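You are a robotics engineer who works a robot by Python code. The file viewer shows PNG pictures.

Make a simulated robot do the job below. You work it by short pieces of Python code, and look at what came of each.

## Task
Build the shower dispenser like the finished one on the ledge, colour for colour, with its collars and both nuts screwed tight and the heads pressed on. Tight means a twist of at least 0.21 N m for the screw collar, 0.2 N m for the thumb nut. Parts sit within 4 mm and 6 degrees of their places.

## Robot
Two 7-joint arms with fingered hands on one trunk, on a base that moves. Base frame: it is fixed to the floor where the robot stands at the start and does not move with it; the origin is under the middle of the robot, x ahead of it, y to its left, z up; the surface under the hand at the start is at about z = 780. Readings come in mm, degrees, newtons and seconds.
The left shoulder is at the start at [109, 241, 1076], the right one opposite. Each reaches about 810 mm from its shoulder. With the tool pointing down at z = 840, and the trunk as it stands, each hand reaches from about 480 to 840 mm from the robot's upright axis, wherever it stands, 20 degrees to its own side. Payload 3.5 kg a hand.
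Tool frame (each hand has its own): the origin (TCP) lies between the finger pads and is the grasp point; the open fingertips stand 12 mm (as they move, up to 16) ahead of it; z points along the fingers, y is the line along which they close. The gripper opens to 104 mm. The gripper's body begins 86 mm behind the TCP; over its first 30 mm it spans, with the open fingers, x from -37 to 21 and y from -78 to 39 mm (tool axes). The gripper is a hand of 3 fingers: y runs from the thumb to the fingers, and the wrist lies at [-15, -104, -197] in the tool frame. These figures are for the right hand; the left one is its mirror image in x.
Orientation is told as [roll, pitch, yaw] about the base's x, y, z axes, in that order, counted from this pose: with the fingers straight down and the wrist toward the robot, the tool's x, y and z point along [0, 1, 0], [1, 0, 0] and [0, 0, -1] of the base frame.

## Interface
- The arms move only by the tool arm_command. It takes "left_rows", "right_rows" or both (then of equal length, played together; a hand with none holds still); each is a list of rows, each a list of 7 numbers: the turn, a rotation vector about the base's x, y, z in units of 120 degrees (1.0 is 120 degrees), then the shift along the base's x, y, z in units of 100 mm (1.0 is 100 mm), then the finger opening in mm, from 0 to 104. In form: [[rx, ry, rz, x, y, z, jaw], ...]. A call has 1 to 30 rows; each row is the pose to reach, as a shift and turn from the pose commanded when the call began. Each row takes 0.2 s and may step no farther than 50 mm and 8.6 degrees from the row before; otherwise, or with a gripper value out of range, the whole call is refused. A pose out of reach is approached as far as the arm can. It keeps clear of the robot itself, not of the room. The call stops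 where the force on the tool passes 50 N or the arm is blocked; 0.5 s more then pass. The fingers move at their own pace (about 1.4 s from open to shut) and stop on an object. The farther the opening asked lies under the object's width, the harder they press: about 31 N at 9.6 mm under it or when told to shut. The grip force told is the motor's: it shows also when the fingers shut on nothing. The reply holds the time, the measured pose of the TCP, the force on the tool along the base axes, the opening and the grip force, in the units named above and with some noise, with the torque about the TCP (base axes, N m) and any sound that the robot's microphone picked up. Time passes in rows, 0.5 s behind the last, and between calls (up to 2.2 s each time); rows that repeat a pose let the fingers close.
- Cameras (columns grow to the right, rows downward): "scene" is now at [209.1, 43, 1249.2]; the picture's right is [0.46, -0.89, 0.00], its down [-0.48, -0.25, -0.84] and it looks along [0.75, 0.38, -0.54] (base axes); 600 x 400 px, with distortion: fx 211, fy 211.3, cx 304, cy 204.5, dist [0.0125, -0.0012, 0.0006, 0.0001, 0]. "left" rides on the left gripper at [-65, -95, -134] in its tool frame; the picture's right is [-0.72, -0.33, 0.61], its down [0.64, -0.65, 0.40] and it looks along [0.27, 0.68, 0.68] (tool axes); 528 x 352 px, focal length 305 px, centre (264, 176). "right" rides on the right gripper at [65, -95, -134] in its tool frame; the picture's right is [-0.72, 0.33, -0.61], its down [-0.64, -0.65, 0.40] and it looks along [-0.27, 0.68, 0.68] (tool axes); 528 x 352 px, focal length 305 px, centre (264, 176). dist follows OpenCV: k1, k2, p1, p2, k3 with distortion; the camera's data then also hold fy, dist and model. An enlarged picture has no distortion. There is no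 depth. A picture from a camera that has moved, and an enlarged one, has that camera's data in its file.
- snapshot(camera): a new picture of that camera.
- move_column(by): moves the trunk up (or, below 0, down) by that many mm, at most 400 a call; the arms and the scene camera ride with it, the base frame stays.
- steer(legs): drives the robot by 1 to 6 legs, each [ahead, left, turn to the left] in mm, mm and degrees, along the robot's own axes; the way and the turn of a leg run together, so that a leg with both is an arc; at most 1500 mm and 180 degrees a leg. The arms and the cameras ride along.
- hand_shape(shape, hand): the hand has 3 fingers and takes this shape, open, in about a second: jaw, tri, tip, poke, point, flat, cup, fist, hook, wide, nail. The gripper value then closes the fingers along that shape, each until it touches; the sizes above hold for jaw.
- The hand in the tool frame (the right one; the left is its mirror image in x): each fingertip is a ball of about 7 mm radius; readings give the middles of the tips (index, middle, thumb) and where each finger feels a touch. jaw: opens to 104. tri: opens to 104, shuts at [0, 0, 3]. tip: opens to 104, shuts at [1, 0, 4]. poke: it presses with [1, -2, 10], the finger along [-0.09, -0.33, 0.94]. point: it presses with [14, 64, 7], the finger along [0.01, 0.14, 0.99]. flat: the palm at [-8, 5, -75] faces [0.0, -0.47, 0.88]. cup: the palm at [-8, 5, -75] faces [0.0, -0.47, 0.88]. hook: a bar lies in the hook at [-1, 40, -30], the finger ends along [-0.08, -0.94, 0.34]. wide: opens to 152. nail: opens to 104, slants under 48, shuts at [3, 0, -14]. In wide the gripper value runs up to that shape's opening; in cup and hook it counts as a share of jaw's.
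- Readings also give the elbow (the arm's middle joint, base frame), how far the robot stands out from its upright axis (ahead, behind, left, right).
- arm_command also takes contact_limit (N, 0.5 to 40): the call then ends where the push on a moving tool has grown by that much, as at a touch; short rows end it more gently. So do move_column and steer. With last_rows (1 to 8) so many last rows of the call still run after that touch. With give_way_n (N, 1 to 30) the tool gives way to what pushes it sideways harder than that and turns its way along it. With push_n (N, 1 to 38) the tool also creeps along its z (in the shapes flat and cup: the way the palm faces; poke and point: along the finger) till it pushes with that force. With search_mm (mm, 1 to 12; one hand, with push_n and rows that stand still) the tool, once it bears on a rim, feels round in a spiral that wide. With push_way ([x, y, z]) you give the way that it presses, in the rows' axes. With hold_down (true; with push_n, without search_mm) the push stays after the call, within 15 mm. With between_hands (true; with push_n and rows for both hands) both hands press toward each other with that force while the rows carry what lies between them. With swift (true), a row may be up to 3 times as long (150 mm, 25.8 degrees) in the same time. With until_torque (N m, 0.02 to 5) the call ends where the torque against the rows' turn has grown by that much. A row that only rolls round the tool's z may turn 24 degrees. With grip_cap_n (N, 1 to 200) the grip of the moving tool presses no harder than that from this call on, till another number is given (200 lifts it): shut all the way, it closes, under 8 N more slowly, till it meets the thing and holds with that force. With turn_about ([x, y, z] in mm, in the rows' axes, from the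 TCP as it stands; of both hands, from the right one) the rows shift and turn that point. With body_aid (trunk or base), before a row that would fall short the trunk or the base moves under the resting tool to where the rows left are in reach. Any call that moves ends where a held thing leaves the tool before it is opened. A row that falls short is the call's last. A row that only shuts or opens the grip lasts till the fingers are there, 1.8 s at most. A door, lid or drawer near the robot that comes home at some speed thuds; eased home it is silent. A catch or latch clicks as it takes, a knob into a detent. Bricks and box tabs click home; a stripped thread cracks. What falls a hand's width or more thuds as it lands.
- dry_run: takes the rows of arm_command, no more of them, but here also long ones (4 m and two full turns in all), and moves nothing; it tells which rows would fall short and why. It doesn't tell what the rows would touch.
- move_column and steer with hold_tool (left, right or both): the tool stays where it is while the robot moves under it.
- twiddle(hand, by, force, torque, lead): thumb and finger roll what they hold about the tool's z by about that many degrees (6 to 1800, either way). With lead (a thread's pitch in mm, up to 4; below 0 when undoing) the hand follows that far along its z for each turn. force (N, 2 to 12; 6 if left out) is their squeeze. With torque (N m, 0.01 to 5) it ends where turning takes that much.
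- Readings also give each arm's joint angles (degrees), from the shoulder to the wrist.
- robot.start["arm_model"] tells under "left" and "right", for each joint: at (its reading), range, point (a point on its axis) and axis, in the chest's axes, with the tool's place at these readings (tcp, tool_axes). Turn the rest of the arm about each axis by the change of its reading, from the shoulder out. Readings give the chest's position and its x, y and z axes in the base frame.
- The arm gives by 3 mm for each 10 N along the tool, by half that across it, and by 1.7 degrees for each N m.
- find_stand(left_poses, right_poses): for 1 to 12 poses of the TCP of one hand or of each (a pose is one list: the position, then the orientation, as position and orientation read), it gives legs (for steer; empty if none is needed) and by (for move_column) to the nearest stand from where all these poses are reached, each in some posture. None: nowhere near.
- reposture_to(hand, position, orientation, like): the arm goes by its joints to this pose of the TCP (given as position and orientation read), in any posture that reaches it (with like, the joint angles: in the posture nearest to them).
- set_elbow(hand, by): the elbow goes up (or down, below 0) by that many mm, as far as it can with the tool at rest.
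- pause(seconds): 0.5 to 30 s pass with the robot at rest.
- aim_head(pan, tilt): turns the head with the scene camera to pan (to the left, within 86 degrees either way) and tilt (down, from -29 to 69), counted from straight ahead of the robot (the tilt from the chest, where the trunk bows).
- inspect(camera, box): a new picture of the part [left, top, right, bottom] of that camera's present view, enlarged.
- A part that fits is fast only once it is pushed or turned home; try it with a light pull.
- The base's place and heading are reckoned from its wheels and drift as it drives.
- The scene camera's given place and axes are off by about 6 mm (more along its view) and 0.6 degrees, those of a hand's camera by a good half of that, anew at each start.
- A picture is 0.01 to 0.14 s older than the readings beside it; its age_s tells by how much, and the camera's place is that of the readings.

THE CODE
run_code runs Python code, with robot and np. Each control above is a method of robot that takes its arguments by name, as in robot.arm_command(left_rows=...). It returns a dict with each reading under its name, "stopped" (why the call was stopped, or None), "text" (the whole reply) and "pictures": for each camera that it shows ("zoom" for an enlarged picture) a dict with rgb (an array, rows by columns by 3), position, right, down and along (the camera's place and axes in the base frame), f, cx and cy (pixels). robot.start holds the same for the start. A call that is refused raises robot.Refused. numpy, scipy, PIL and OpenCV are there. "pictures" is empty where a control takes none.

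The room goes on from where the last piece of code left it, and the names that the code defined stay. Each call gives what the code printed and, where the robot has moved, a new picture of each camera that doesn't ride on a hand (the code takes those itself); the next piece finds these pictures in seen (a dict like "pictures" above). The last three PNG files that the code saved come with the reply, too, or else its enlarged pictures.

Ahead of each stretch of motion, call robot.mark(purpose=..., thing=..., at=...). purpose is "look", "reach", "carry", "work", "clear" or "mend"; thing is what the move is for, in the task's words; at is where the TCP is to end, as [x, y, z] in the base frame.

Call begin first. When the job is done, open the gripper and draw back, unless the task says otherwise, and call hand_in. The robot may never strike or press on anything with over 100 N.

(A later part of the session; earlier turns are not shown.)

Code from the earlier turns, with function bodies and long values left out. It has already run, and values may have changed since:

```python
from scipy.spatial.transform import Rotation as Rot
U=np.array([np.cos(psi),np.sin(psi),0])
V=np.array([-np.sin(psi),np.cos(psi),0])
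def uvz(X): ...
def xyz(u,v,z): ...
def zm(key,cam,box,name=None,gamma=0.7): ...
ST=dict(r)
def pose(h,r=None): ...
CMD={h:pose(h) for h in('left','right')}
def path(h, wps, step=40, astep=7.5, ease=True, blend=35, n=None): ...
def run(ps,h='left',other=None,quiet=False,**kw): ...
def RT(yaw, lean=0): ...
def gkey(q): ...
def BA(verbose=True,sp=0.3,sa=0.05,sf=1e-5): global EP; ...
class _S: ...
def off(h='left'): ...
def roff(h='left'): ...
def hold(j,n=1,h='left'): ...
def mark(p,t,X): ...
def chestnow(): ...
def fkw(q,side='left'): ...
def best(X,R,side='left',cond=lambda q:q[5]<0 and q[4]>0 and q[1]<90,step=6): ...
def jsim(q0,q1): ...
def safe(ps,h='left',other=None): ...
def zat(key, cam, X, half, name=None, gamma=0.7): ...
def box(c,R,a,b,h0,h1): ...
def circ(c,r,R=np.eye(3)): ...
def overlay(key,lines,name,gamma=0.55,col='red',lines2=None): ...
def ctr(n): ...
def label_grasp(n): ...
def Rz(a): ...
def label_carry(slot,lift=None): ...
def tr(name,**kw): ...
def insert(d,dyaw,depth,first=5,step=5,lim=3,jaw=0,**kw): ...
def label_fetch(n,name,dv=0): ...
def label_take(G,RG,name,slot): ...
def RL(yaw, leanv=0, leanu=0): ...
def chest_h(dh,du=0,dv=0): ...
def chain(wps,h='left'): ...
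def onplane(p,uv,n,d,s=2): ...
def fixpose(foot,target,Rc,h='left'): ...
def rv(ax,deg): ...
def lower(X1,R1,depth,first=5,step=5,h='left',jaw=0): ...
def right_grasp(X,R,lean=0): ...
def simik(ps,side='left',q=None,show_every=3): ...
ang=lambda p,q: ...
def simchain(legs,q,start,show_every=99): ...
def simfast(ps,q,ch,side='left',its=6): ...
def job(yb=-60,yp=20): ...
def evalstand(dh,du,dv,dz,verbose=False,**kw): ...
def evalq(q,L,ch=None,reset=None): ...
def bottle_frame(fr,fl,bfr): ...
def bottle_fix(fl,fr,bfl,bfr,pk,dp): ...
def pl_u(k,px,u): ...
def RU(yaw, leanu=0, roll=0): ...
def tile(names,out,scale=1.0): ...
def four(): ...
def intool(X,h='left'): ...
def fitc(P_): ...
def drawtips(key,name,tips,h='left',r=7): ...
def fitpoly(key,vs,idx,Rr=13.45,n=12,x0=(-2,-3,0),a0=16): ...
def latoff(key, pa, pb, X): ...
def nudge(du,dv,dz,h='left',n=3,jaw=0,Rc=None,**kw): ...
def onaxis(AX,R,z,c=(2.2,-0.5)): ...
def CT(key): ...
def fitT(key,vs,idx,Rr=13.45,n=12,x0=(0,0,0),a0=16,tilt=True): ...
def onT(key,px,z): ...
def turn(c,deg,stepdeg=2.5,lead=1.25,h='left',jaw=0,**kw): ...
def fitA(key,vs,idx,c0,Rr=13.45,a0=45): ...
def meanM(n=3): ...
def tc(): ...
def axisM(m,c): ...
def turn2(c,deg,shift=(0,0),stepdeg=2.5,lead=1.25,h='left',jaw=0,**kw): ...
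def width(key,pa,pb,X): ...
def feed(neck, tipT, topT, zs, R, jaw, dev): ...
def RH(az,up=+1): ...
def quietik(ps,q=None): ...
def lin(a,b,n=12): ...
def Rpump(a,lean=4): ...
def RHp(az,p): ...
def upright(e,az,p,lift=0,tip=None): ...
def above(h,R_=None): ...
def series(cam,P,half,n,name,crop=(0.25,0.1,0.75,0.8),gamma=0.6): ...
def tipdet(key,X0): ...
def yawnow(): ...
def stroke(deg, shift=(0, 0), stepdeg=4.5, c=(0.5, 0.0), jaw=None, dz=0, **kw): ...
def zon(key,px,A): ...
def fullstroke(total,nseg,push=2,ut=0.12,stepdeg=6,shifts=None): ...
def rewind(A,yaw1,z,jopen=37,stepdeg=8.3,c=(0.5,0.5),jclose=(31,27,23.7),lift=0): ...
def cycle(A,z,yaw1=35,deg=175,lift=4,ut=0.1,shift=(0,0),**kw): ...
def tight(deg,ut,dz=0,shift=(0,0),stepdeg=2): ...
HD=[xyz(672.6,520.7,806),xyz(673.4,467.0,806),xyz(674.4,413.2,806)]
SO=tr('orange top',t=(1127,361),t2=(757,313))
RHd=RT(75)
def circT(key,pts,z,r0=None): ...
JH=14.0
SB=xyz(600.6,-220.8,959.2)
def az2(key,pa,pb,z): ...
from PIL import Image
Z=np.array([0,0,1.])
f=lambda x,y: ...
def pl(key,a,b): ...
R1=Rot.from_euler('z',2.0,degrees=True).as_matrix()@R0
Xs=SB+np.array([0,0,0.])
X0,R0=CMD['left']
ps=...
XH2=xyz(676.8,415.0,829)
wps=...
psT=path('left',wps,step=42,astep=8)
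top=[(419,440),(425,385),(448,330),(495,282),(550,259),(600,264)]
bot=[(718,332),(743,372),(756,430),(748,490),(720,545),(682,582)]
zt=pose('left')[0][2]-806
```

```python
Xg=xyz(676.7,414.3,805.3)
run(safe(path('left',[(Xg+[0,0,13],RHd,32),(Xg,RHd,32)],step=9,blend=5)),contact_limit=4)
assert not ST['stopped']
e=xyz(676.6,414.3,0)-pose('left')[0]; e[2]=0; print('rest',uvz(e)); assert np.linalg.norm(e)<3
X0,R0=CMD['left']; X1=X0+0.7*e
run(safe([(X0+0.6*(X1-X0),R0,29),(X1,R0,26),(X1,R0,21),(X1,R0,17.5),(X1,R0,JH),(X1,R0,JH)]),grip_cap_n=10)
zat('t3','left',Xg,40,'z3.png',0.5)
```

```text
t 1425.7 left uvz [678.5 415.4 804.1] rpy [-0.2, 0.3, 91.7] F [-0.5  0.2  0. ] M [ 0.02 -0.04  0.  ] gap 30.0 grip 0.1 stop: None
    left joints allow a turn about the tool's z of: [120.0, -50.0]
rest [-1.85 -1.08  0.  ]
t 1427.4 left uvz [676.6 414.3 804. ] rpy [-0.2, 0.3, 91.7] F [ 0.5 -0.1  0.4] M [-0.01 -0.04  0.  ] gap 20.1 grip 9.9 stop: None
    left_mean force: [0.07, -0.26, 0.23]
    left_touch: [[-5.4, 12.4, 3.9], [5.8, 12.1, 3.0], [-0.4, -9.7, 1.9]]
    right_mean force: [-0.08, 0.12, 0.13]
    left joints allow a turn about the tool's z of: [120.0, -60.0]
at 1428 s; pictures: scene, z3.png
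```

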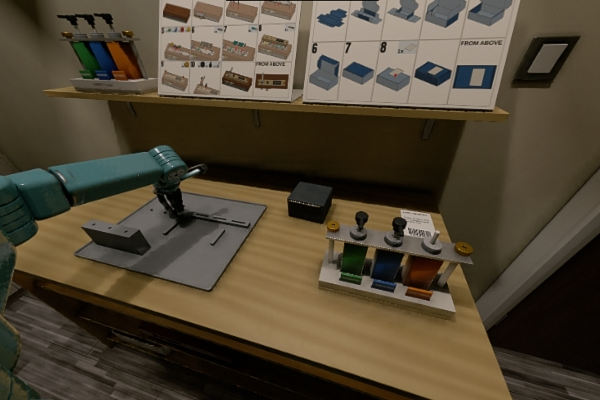

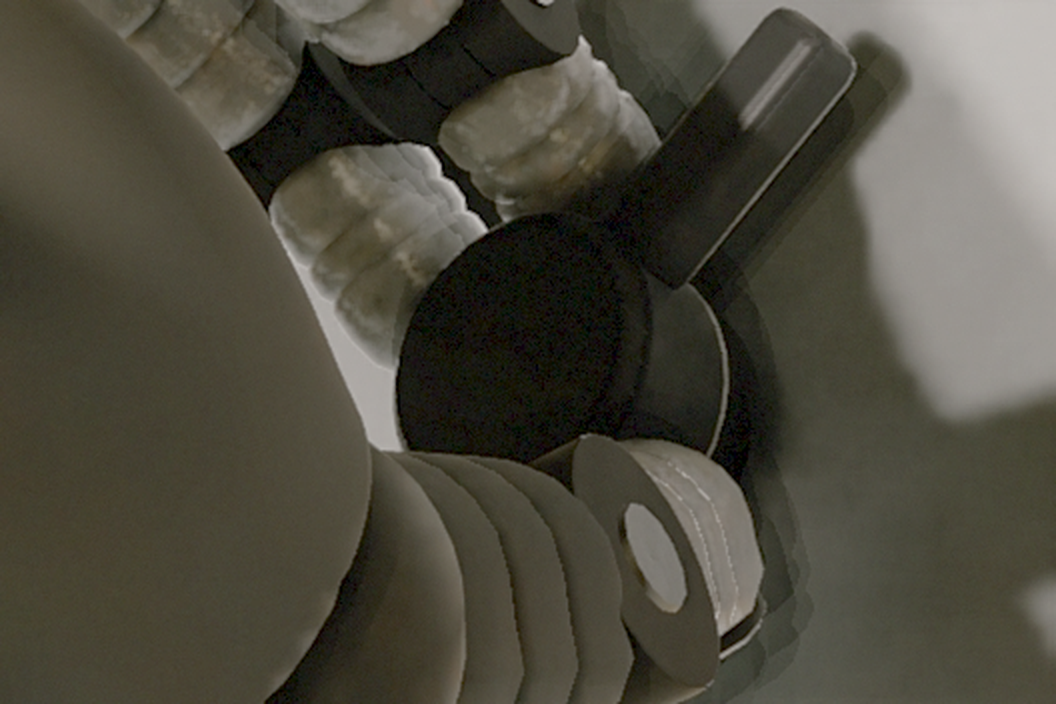

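```python
X0,R0=CMD['left']
Xh=xyz(600.6,-286.6,983)
mark('carry','head',Xh-[0,0,7])
run(safe([(X0+dz*Z,R0,JH) for dz in (2,6,12,20,30)]),contact_limit=6)
if ST['stopped'] or len([t for t in ST.get('left_touch',[]) if t is not None])<3: raise RuntimeError('check grip')
wps=[(X0+85*Z,RT(70),JH),(xyz(640,255,985),RT(8),JH),(xyz(612,20,1020),RT(-52),JH),(Xh+34*Z,RT(-103),JH),(Xh,RT(-104.5),JH)]
ps=path('left',wps,step=41,astep=7.8,blend=28); print(len(ps), [uvz(p[0]).round(0).tolist() for p in ps[-8:]])
assert len(ps)<=30
run(safe(ps))
Xs=SO+np.array([0,0,6.])
zat('t','scene',Xs,26,'z1.png',0.55); zat('t2','right',Xs,26,'z2.png',0.55); zat('t3','left',SO+22*Z-16*U,34,'z3.png',0.55)
```

```text
t 1429.6 left uvz [676.3 413.8 835.3] rpy [-0.2, 0.3, 91.7] F [-0.8  0.3  0.1] M [ 0.01 -0.   -0.01] gap 20.2 grip 10.1 stop: None
    left_touch: [[-4.8, 12.1, 4.2], [6.1, 11.6, 3.4], [-0.4, -9.8, 1.9]]
    left joints allow a turn about the tool's z of: [120.0, -60.0]
27 [[609.0, -71.0, 1019.0], [607.0, -111.0, 1019.0], [606.0, -151.0, 1018.0], [604.0, -192.0, 1018.0], [603.0, -232.0, 1018.0], [601.0, -272.0, 1015.0], [601.0, -287.0, 995.0], [601.0, -287.0, 983.0]]
t 1435.7 left uvz [ 601.3 -286.1  982.8] rpy [0.1, 0.2, -87.8] F [0.9 0.5 0.1] M [ 0.03 -0.02  0.01] gap 18.0 grip 10.0 stop: None
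    left_touch: [[-6.4, 10.9, 3.8], [5.8, 12.3, 2.2], [-0.3, -10.4, 3.5]]
    left joints allow a turn about the tool's z of: [40.0, -170.0]
at 1437 s; pictures: scene, z1.png, z2.png, z3.png
```

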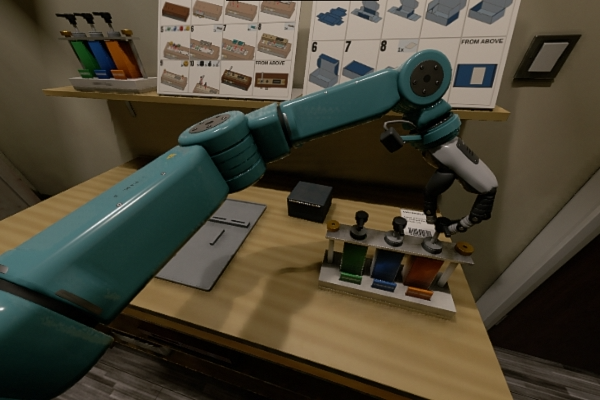

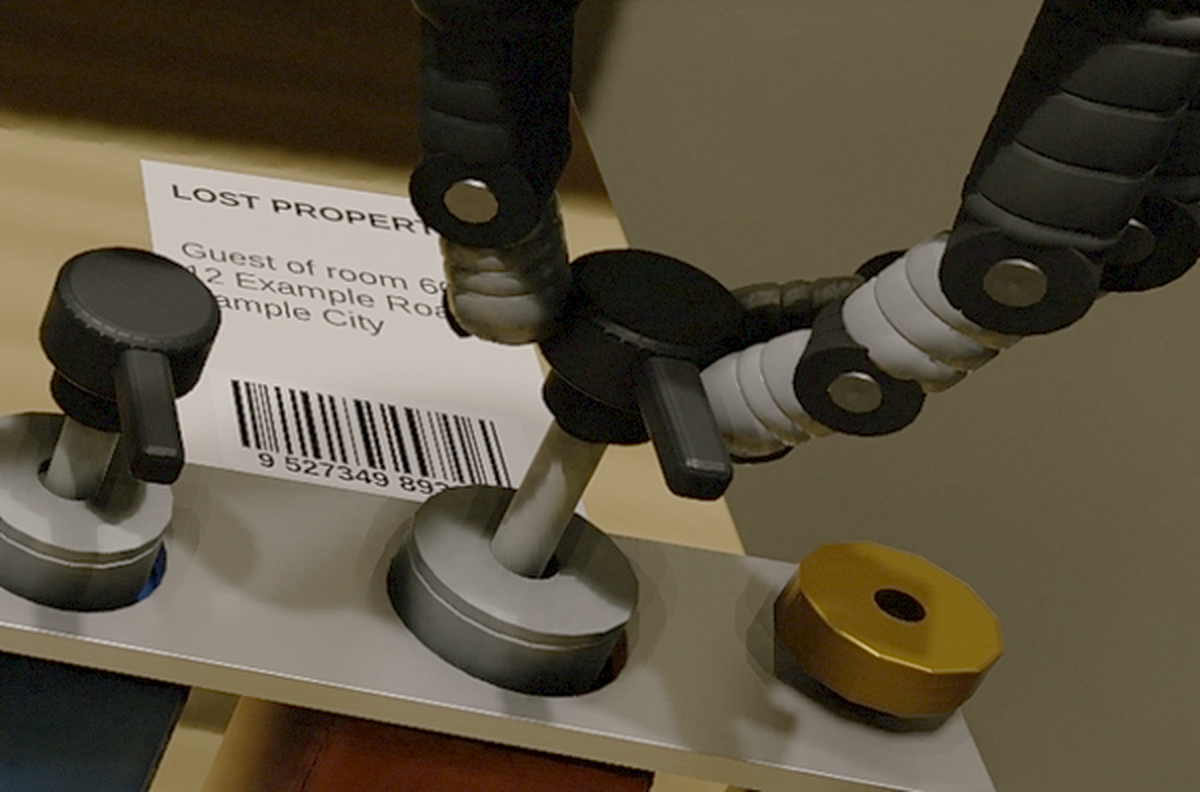

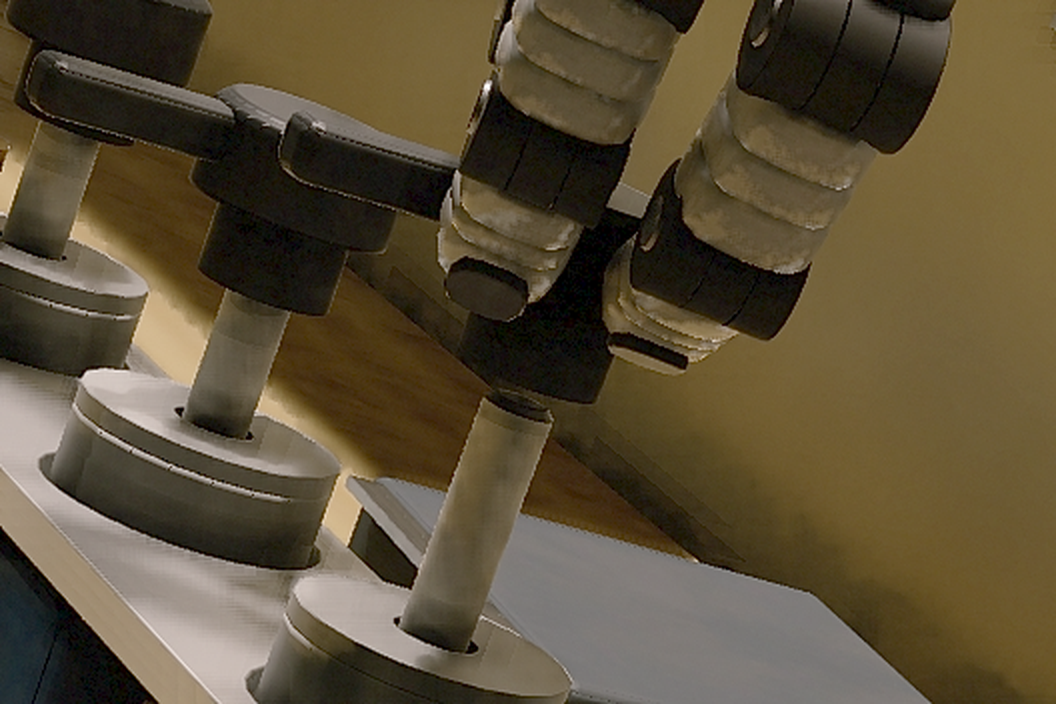

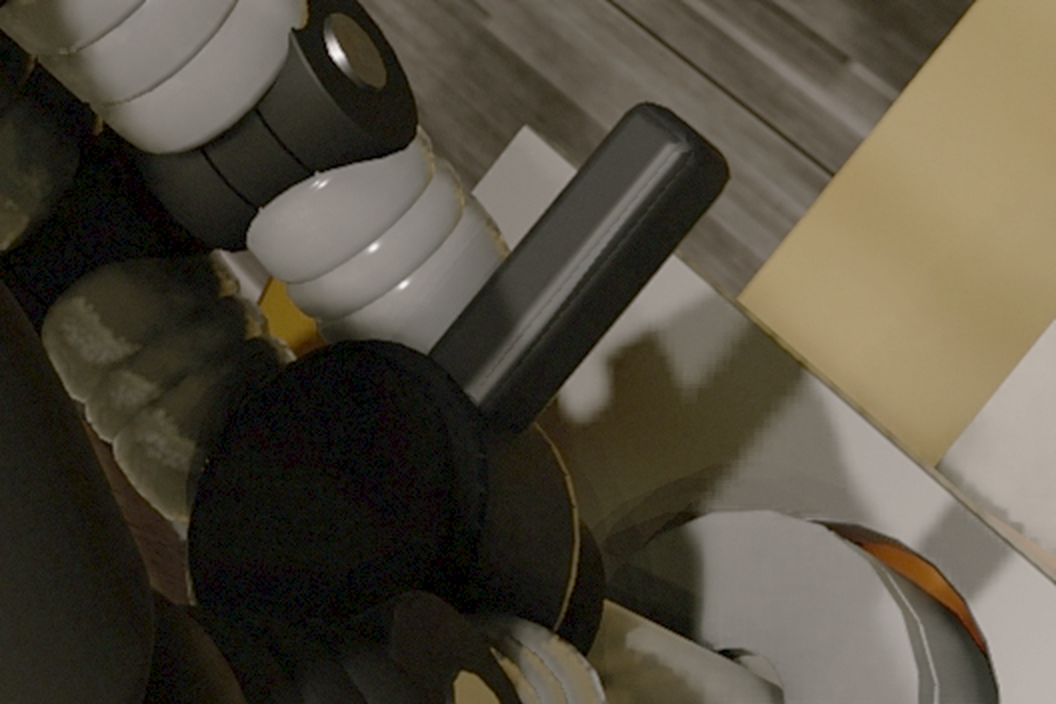

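```python
a,n1=latoff('t',(545,383),(553,425),SO); w,_=latoff('t',(553,425),(605,447),SO)
b1,n2=latoff('t2',(457,355),(482,400),SO); b2,_=latoff('t2',(597,402),(552,422),SO)
d=np.linalg.solve(np.array([n1,n2]),[a+(15.4+w)/2,(b1+b2)/2]); print('needed',d)
print('skirt z',zon('t2',(527,378),SO),'stem top',zon('t2',(519,405),SO))
print('az hand',az2('t3',(430,354),(628,113),983),az2('t3',(535,420),(725,185),978),'plate',az2('t3',(680,258),(1050,580),920),'scene',az2('t',(672,361),(707,465),983))
print(uvz(CMD['left'][0]),uvz(pose('left')[0]))
```

```text
t target-part = -3.32 along [0.41 0.91 0.  ]
t target-part = -7.19 along [0.43 0.9  0.  ]
t2 target-part = -4.09 along [-0.88  0.47  0.  ]
t2 target-part = 3.76 along [-0.87  0.49  0.  ]
needed [0.52 0.63]
skirt z 962.9323771884565 stem top 959.7036316783111
az hand 179.58746947404646 180.4394997041849 plate 90.62903308390807 scene 179.1848737636696
[ 600.6 -286.6  983. ] [ 601.28 -286.06  982.8 ]
at 1437 s; pictures: none, as the robot has not moved
```

```python
X0,R0=CMD['left']; R1=Rot.from_euler('z',1.2,degrees=True).as_matrix()@R0
mark('work','head',X0+[0,0,-15])
dl=1.1*V+0.7*U
ps=[(X0+dl-Z*dz,R1,JH) for dz in (0.5,1.5,2.5,3.5,4.5,5.5,6.5,7.5,8.5,9.5)]
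run(safe(ps),contact_limit=3)
Xs=SO+np.array([0,0,6.])
zat('t','scene',Xs,26,'z1.png',0.55); zat('t2','right',Xs,26,'z2.png',0.55); zat('t3','left',SO+16*Z-16*U,34,'z3.png',0.55)
```

```text
t 1439.1 left uvz [ 601.4 -285.   980.1] rpy [0.1, 0.1, -86.9] F [-0.5 -0.8  0.5] M [-0.02  0.01  0.  ] gap 19.2 grip 9.9 stop: stopped in row 6 (left hand): the force on the tool changed by as much as was asked; the commanded pose now lies on the row's line, as far along as the tool got
    left_touch: [[-6.0, 11.0, 3.3], [7.0, 12.3, 2.5], [0.7, -9.6, 2.3]]
    left joints allow a turn about the tool's z of: [40.0, -170.0]
    stopped in row 6 (left hand): the force on the tool changed by as much as was asked; the commanded pose now lies on the row's line, as far along as the tool got
at 1441 s; pictures: scene, z1.png, z2.png, z3.png
```

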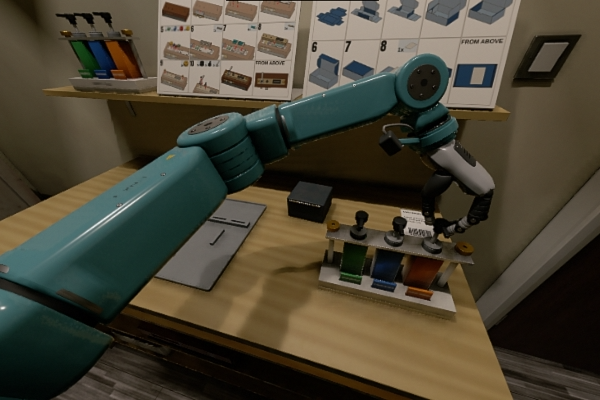

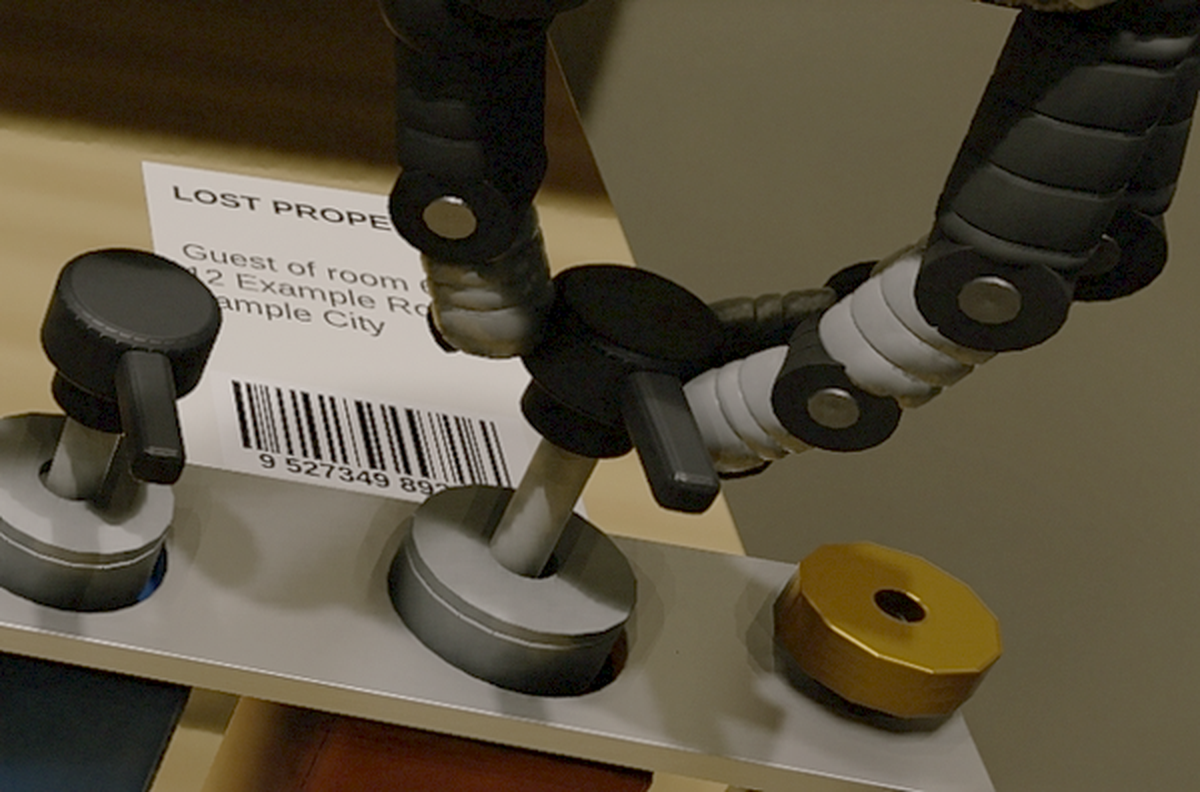

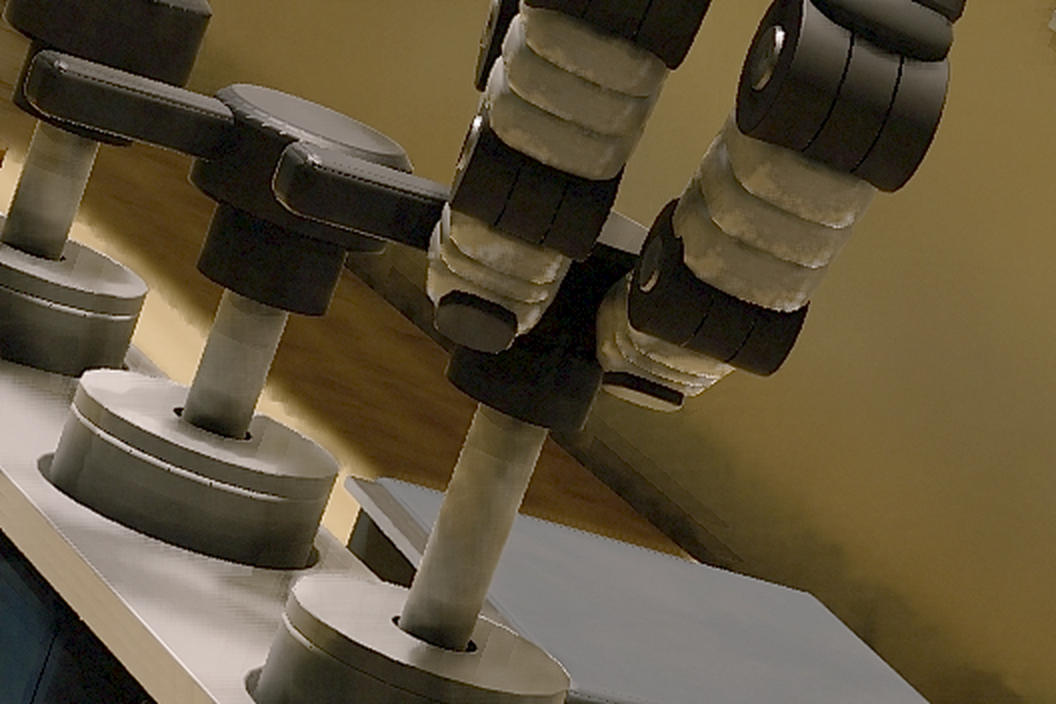

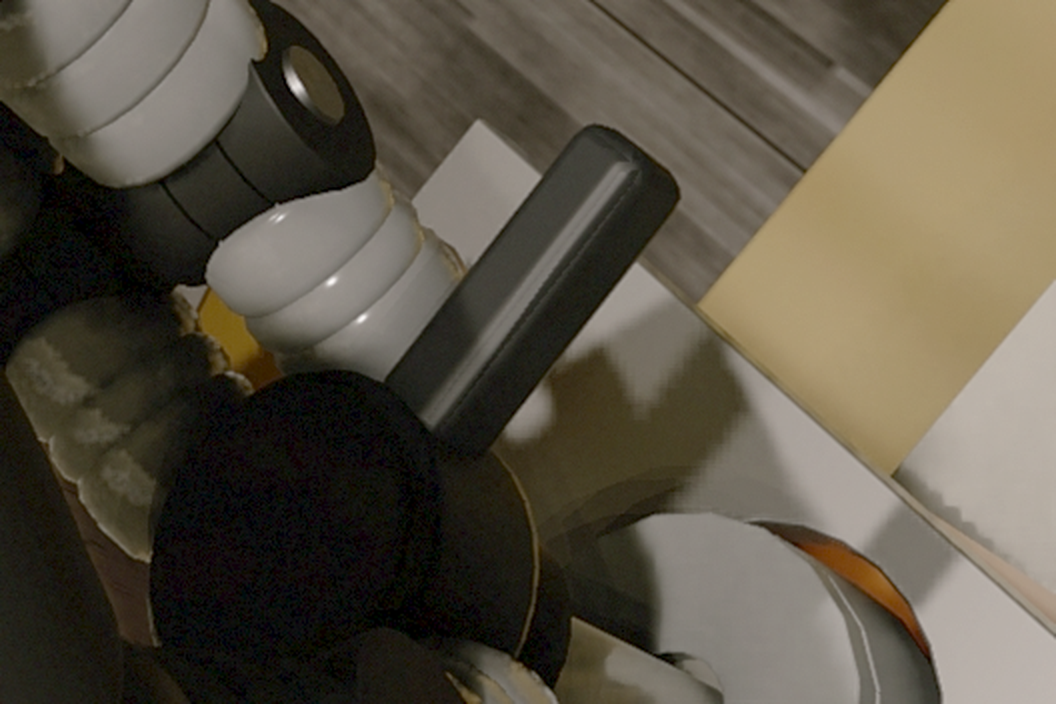

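```python
a,n1=latoff('t',(523,397),(544,441),SO); w,_=latoff('t',(544,441),(599,460),SO)
a2,_=latoff('t',(630,452),(599,460),SO)
b1,n2=latoff('t2',(447,378),(479,405),SO); b2,_=latoff('t2',(584,428),(549,430),SO)
d=np.linalg.solve(np.array([n1,n2]),[a+(15.4+w)/2,(b1+b2)/2]); print('needed',d)
print('skirt z',zon('t2',(515,403),SO))
print('blue ref'); latoff('t',(52,378),(63,420),SB); latoff('t2',(199,270),(225,290),SB); latoff('t2',(328,314),(290,315),SB)
im=Image.open('z1.png'); im.crop((460,230,790,600)).resize((990,1110),Image.LANCZOS).point(lambda v:int(255*(v/255)**0.7)).save('z4.png')
```

```text
t target-part = -4.98 along [0.41 0.91 0.  ]
t target-part = -7.41 along [0.43 0.9  0.  ]
t target-part = 3.0 along [0.43 0.9  0.  ]
t2 target-part = -4.14 along [-0.88  0.47  0.  ]
t2 target-part = 3.44 along [-0.87  0.49  0.  ]
needed [-0.15 -1.01]
skirt z 959.7973133970459
blue ref
t target-part = -3.47 along [0.24 0.97 0.  ]
t2 target-part = -3.52 along [-0.91  0.41  0.  ]
t2 target-part = 4.1 along [-0.9   0.43  0.  ]
at 1441 s; pictures: z4.png
```

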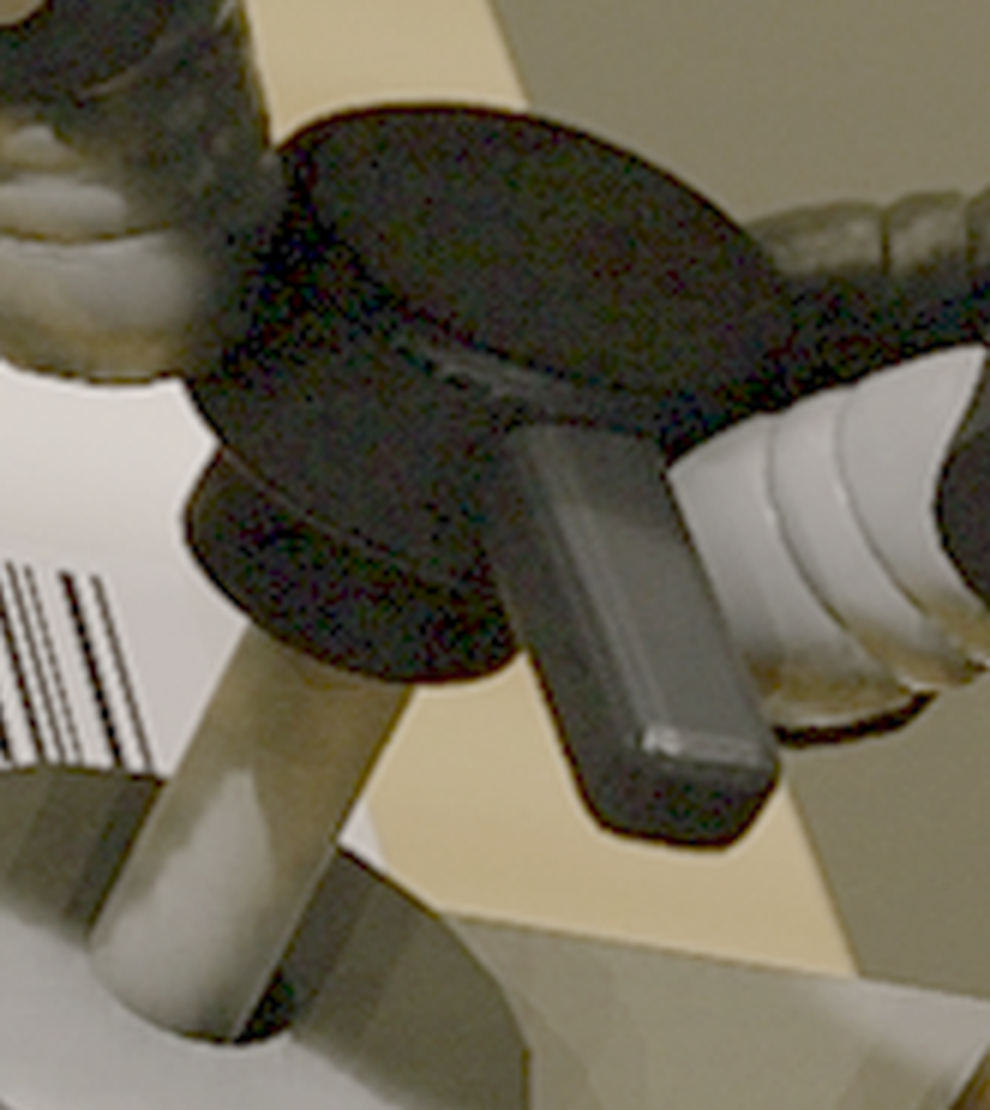

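```python
X0,R0=CMD['left']
dl=-1.2*V
ps=[(X0+dl+0.2*Z,R0,JH),(X0+dl,R0,JH)]+[(X0+dl-Z*dz,R0,JH) for dz in (1,2,3,4,5,6,7)]
run(safe(ps),contact_limit=3)
Xs=SO+np.array([0,0,6.])
zat('t','scene',Xs,26,'z1.png',0.55); zat('t2','right',Xs,26,'z2.png',0.55); zat('t3','left',SO+16*Z-16*U,34,'z3.png',0.55)
```

```text
t 1444.7 left uvz [ 601.3 -285.7  977.5] rpy [0.1, 0.1, -86.9] F [-0.6 -0.5  0.6] M [ 0.    0.   -0.02] gap 18.2 grip 9.7 stop: stopped in row 8 (left hand): the force on the tool changed by as much as was asked; the commanded pose now lies on the row's line, as far along as the tool got
    left_touch: [[-4.8, 10.9, 3.5], [7.5, 12.0, 2.8], [1.1, -11.1, 3.5]]
    left joints allow a turn about the tool's z of: [40.0, -170.0]
    stopped in row 8 (left hand): the force on the tool changed by as much as was asked; the commanded pose now lies on the row's line, as far along as the tool got
at 1446 s; pictures: scene, z1.png, z2.png, z3.png
```

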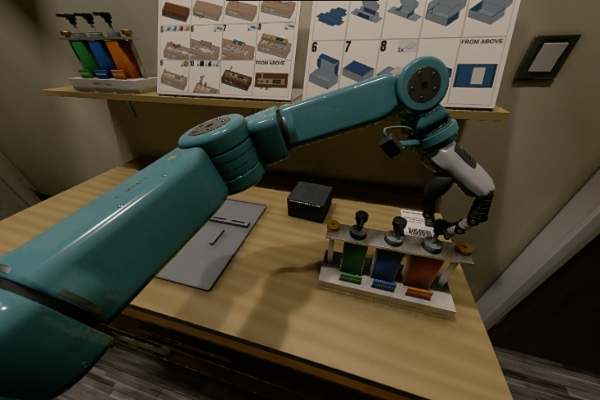

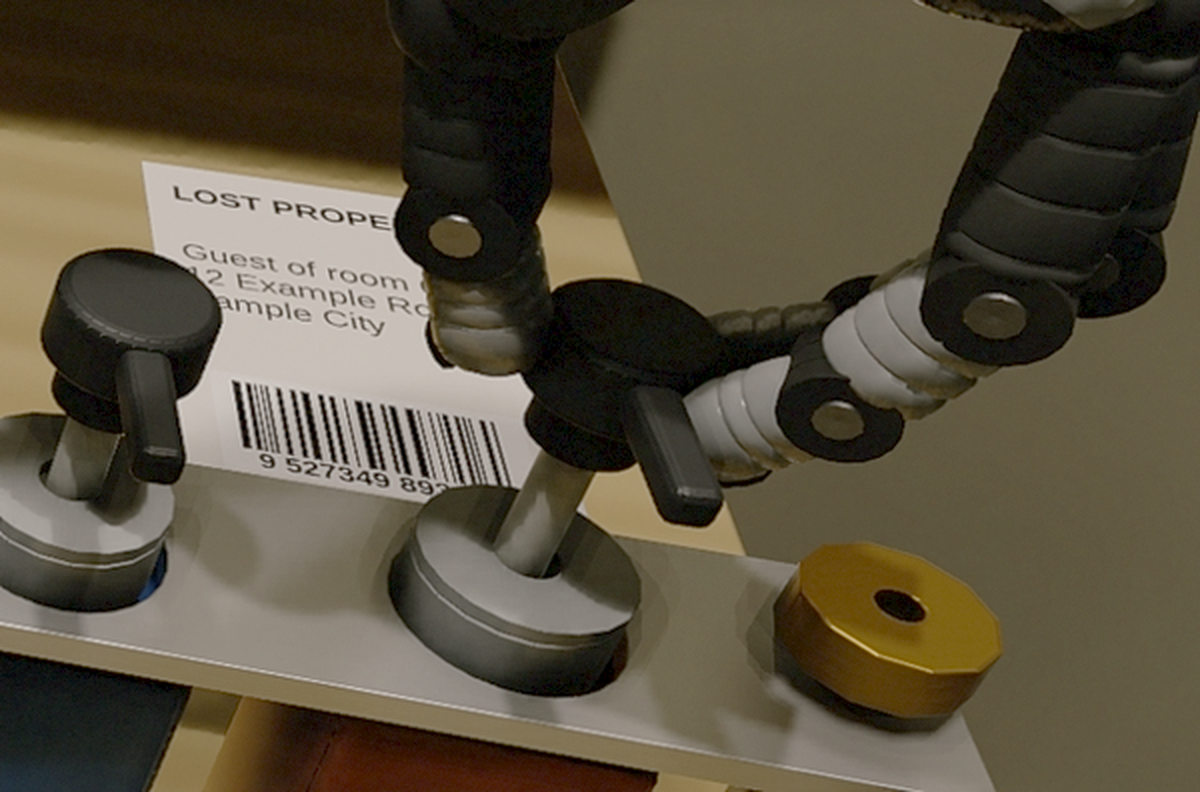

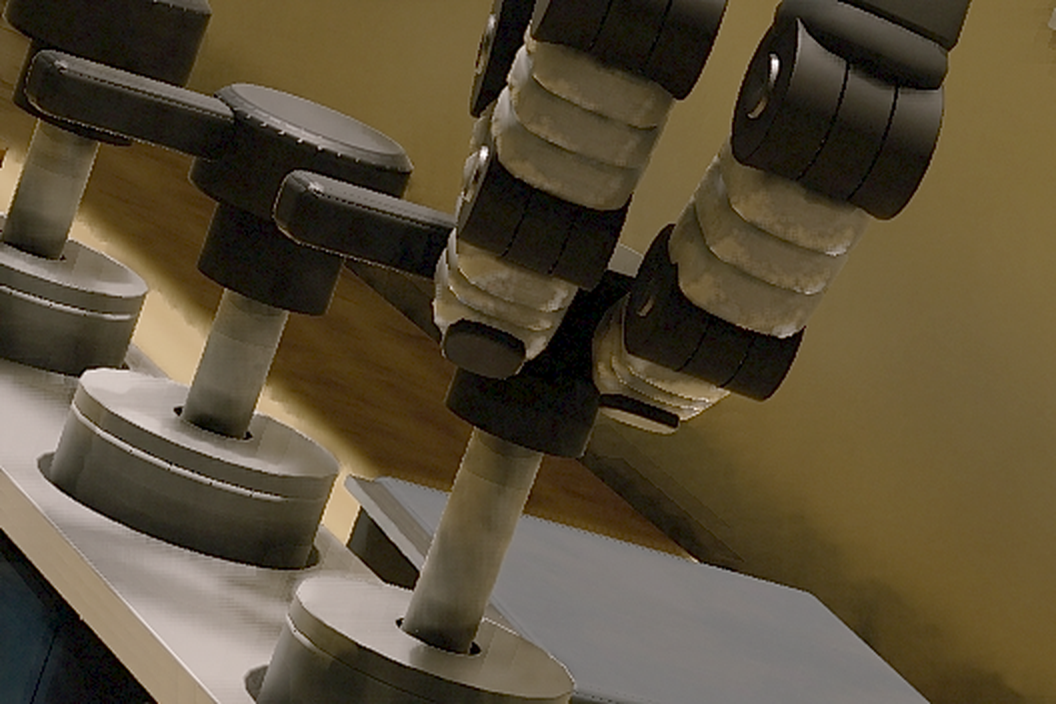

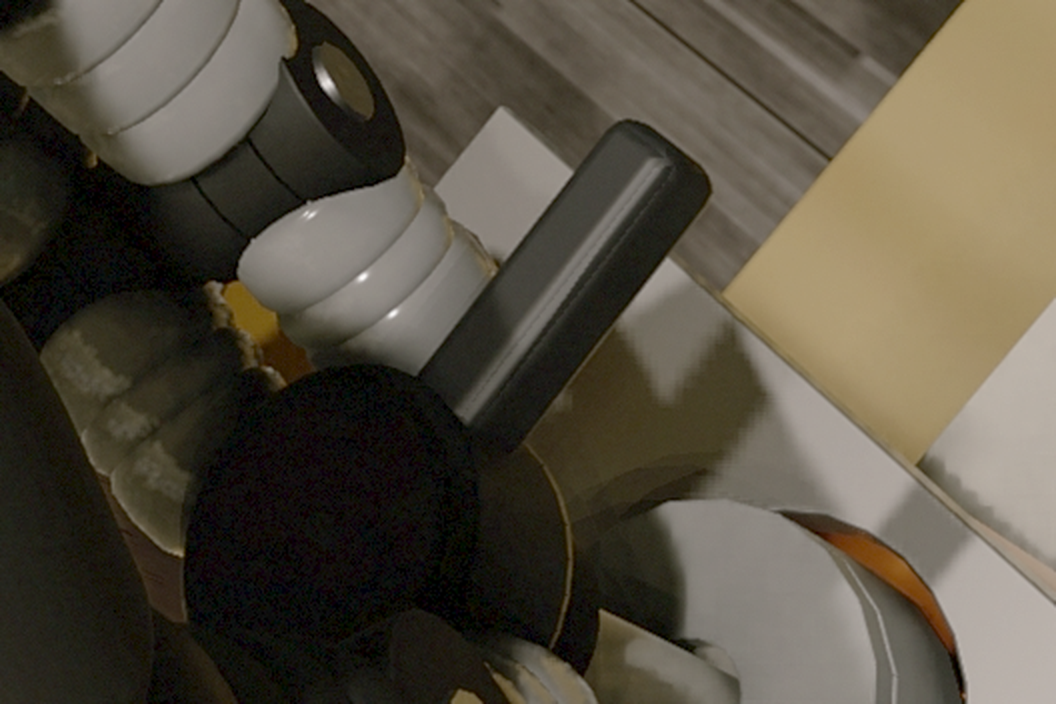

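```python
a1=az2('t3',(418,375),(612,130),977); pl_=az2('t3',(670,258),(1050,598),920); a2=az2('t',(660,390),(697,493),977)
print('az hand',a1,'plate',pl_,'scene',a2,'skirt',zon('t2',(514,430),SO))
assert abs(a1-pl_-90)<2.5
r=run(safe(hold(JH,15)),push_n=17,grip_cap_n=20)
zat('t','scene',SO,26,'z1.png',0.55); zat('t2','right',SO,26,'z2.png',0.55); zat('t3','left',SO+8*Z-16*U,34,'z3.png',0.5)
```

```text
az hand 181.80800742334802 plate 90.82724754582765 scene 180.35994644078116 skirt 956.8804153766476
t 1451.5 left uvz [ 600.3 -286.5  967.7] rpy [0.4, -0.4, -86.8] F [-1.6  1.8 17.3] M [-0.01  0.    0.  ] gap 19.9 grip 18.8 stop: None
    left_mean force: [-0.66, 0.2, 12.54]
    left_touch: [[-6.3, 10.5, 2.8], [7.0, 11.0, 1.5], [1.0, -9.7, 1.5]]
    right_mean force: [0.1, -0.08, 0.08]
    left joints allow a turn about the tool's z of: [40.0, -170.0]
    heard: snap
at 1453 s; pictures: scene, z1.png, z2.png, z3.png
```

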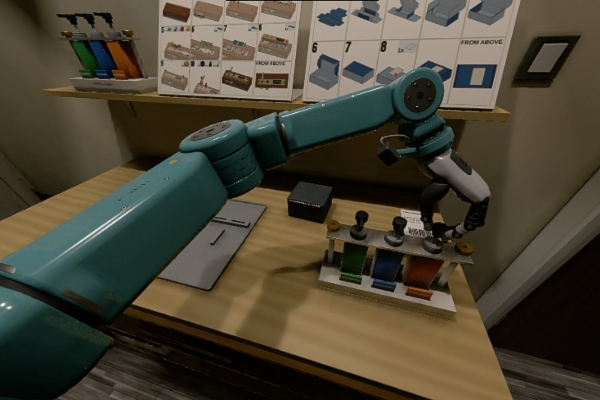

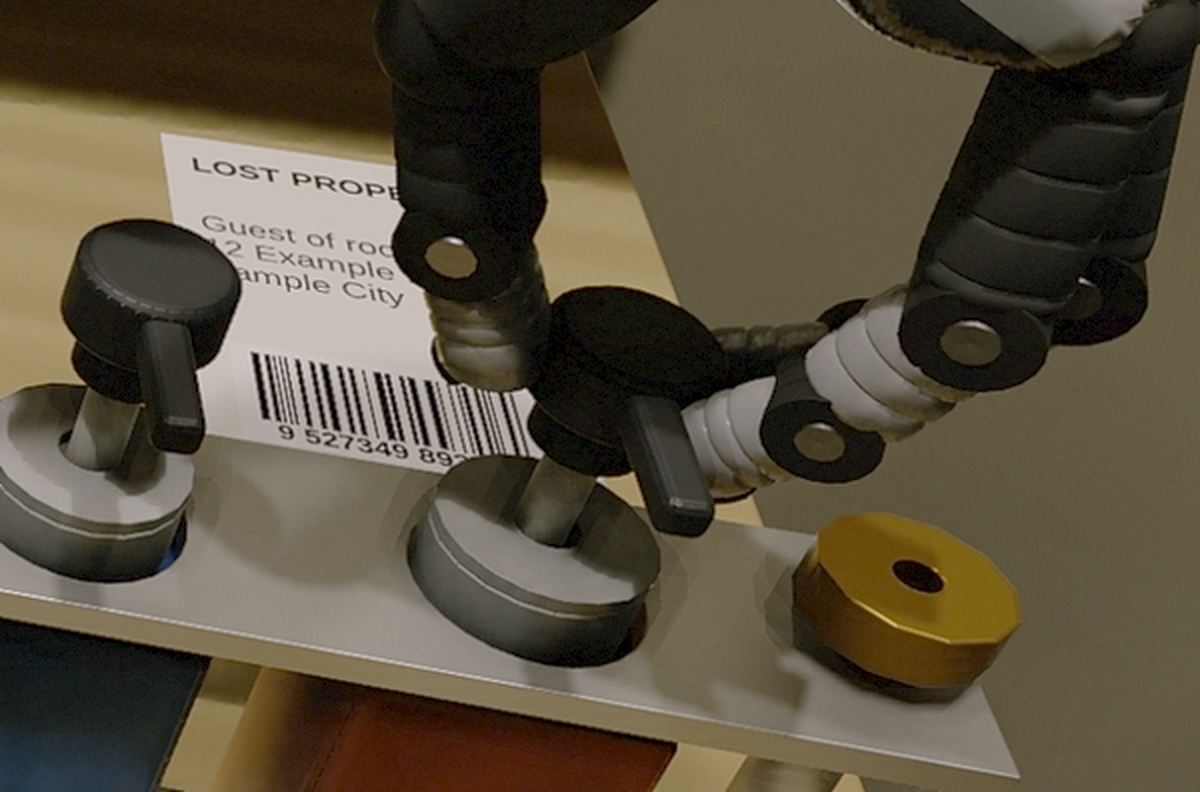

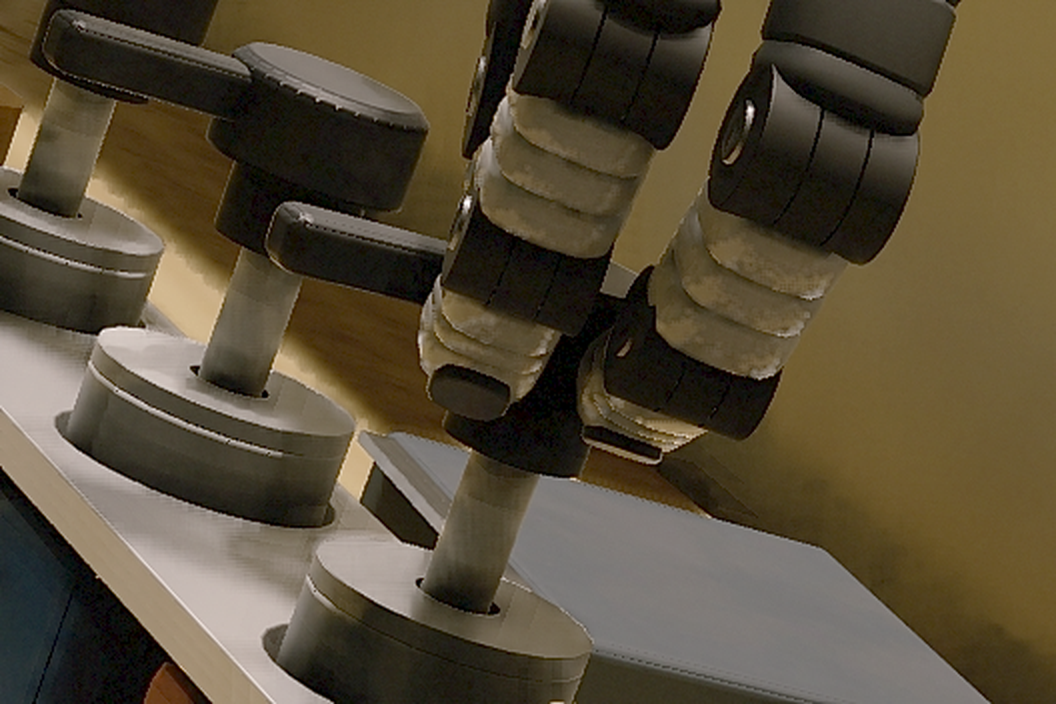

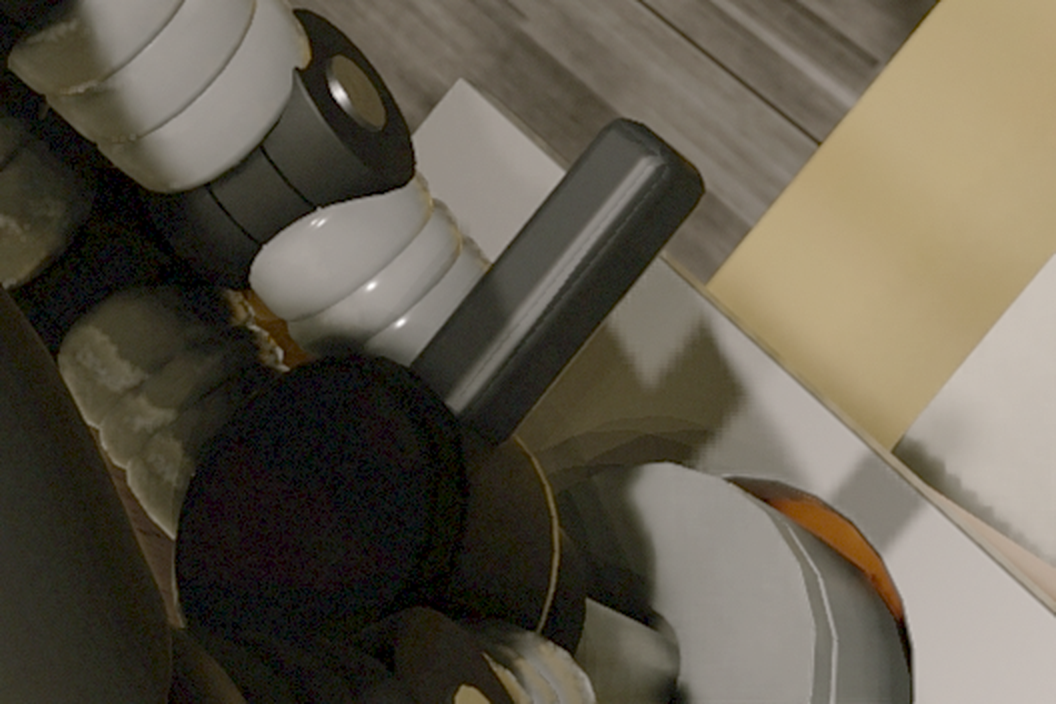

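```python
print('skirt bottom',zon('t2',(511,451),SO))
X0,R0=CMD['left']
Xe=xyz(575,110,1020)
mark('clear','head',Xe)
ps=[(X0+4*Z,R0,JH),(X0+8*Z,R0,JH),(X0+8.5*Z,R0,21),(X0+8.5*Z,R0,27),(X0+9*Z,R0,34),(X0+15*Z,R0,36),(X0+30*Z,R0,36),(X0+55*Z,R0,36)]
run(safe(ps),grip_cap_n=10)
CMD['left']=pose('left')
assert CMD['left'][0][2]>1003
wps=[(xyz(598,-215,1032),RT(-92),55),(xyz(590,-60,1032),RT(-65),90),(Xe,RT(-35),104)]
psT=path('left',wps,step=42,astep=8); print(len(psT))
run(safe(psT))
zat('t','scene',xyz(595,-220,880),175,'z1.png',0.7); zat('t2','right',SB,60,'z2.png',0.6)
p=zm('s','scene',[35,0,165,100],'z3.png',0.7)
```

```text
skirt bottom 948.2325772588082
t 1455.9 left uvz [ 603.1 -286.2 1011.8] rpy [0.1, 0.2, -86.8] F [-0.5 -0.5  0.1] M [-0.02 -0.    0.03] gap 37.0 grip 0.1 stop: None
    left joints allow a turn about the tool's z of: [30.0, -160.0]
12
t 1458.9 left uvz [ 572.9  111.7 1019.7] rpy [-0.2, -0.1, -18.5] F [-0.6 -0.1  0.3] M [-0.01 -0.02  0.  ] gap 98.6 grip 0.0 stop: None
    left joints allow a turn about the tool's z of: [150.0, -160.0]
at 1460 s; pictures: scene, z1.png, z2.png, z3.png
```

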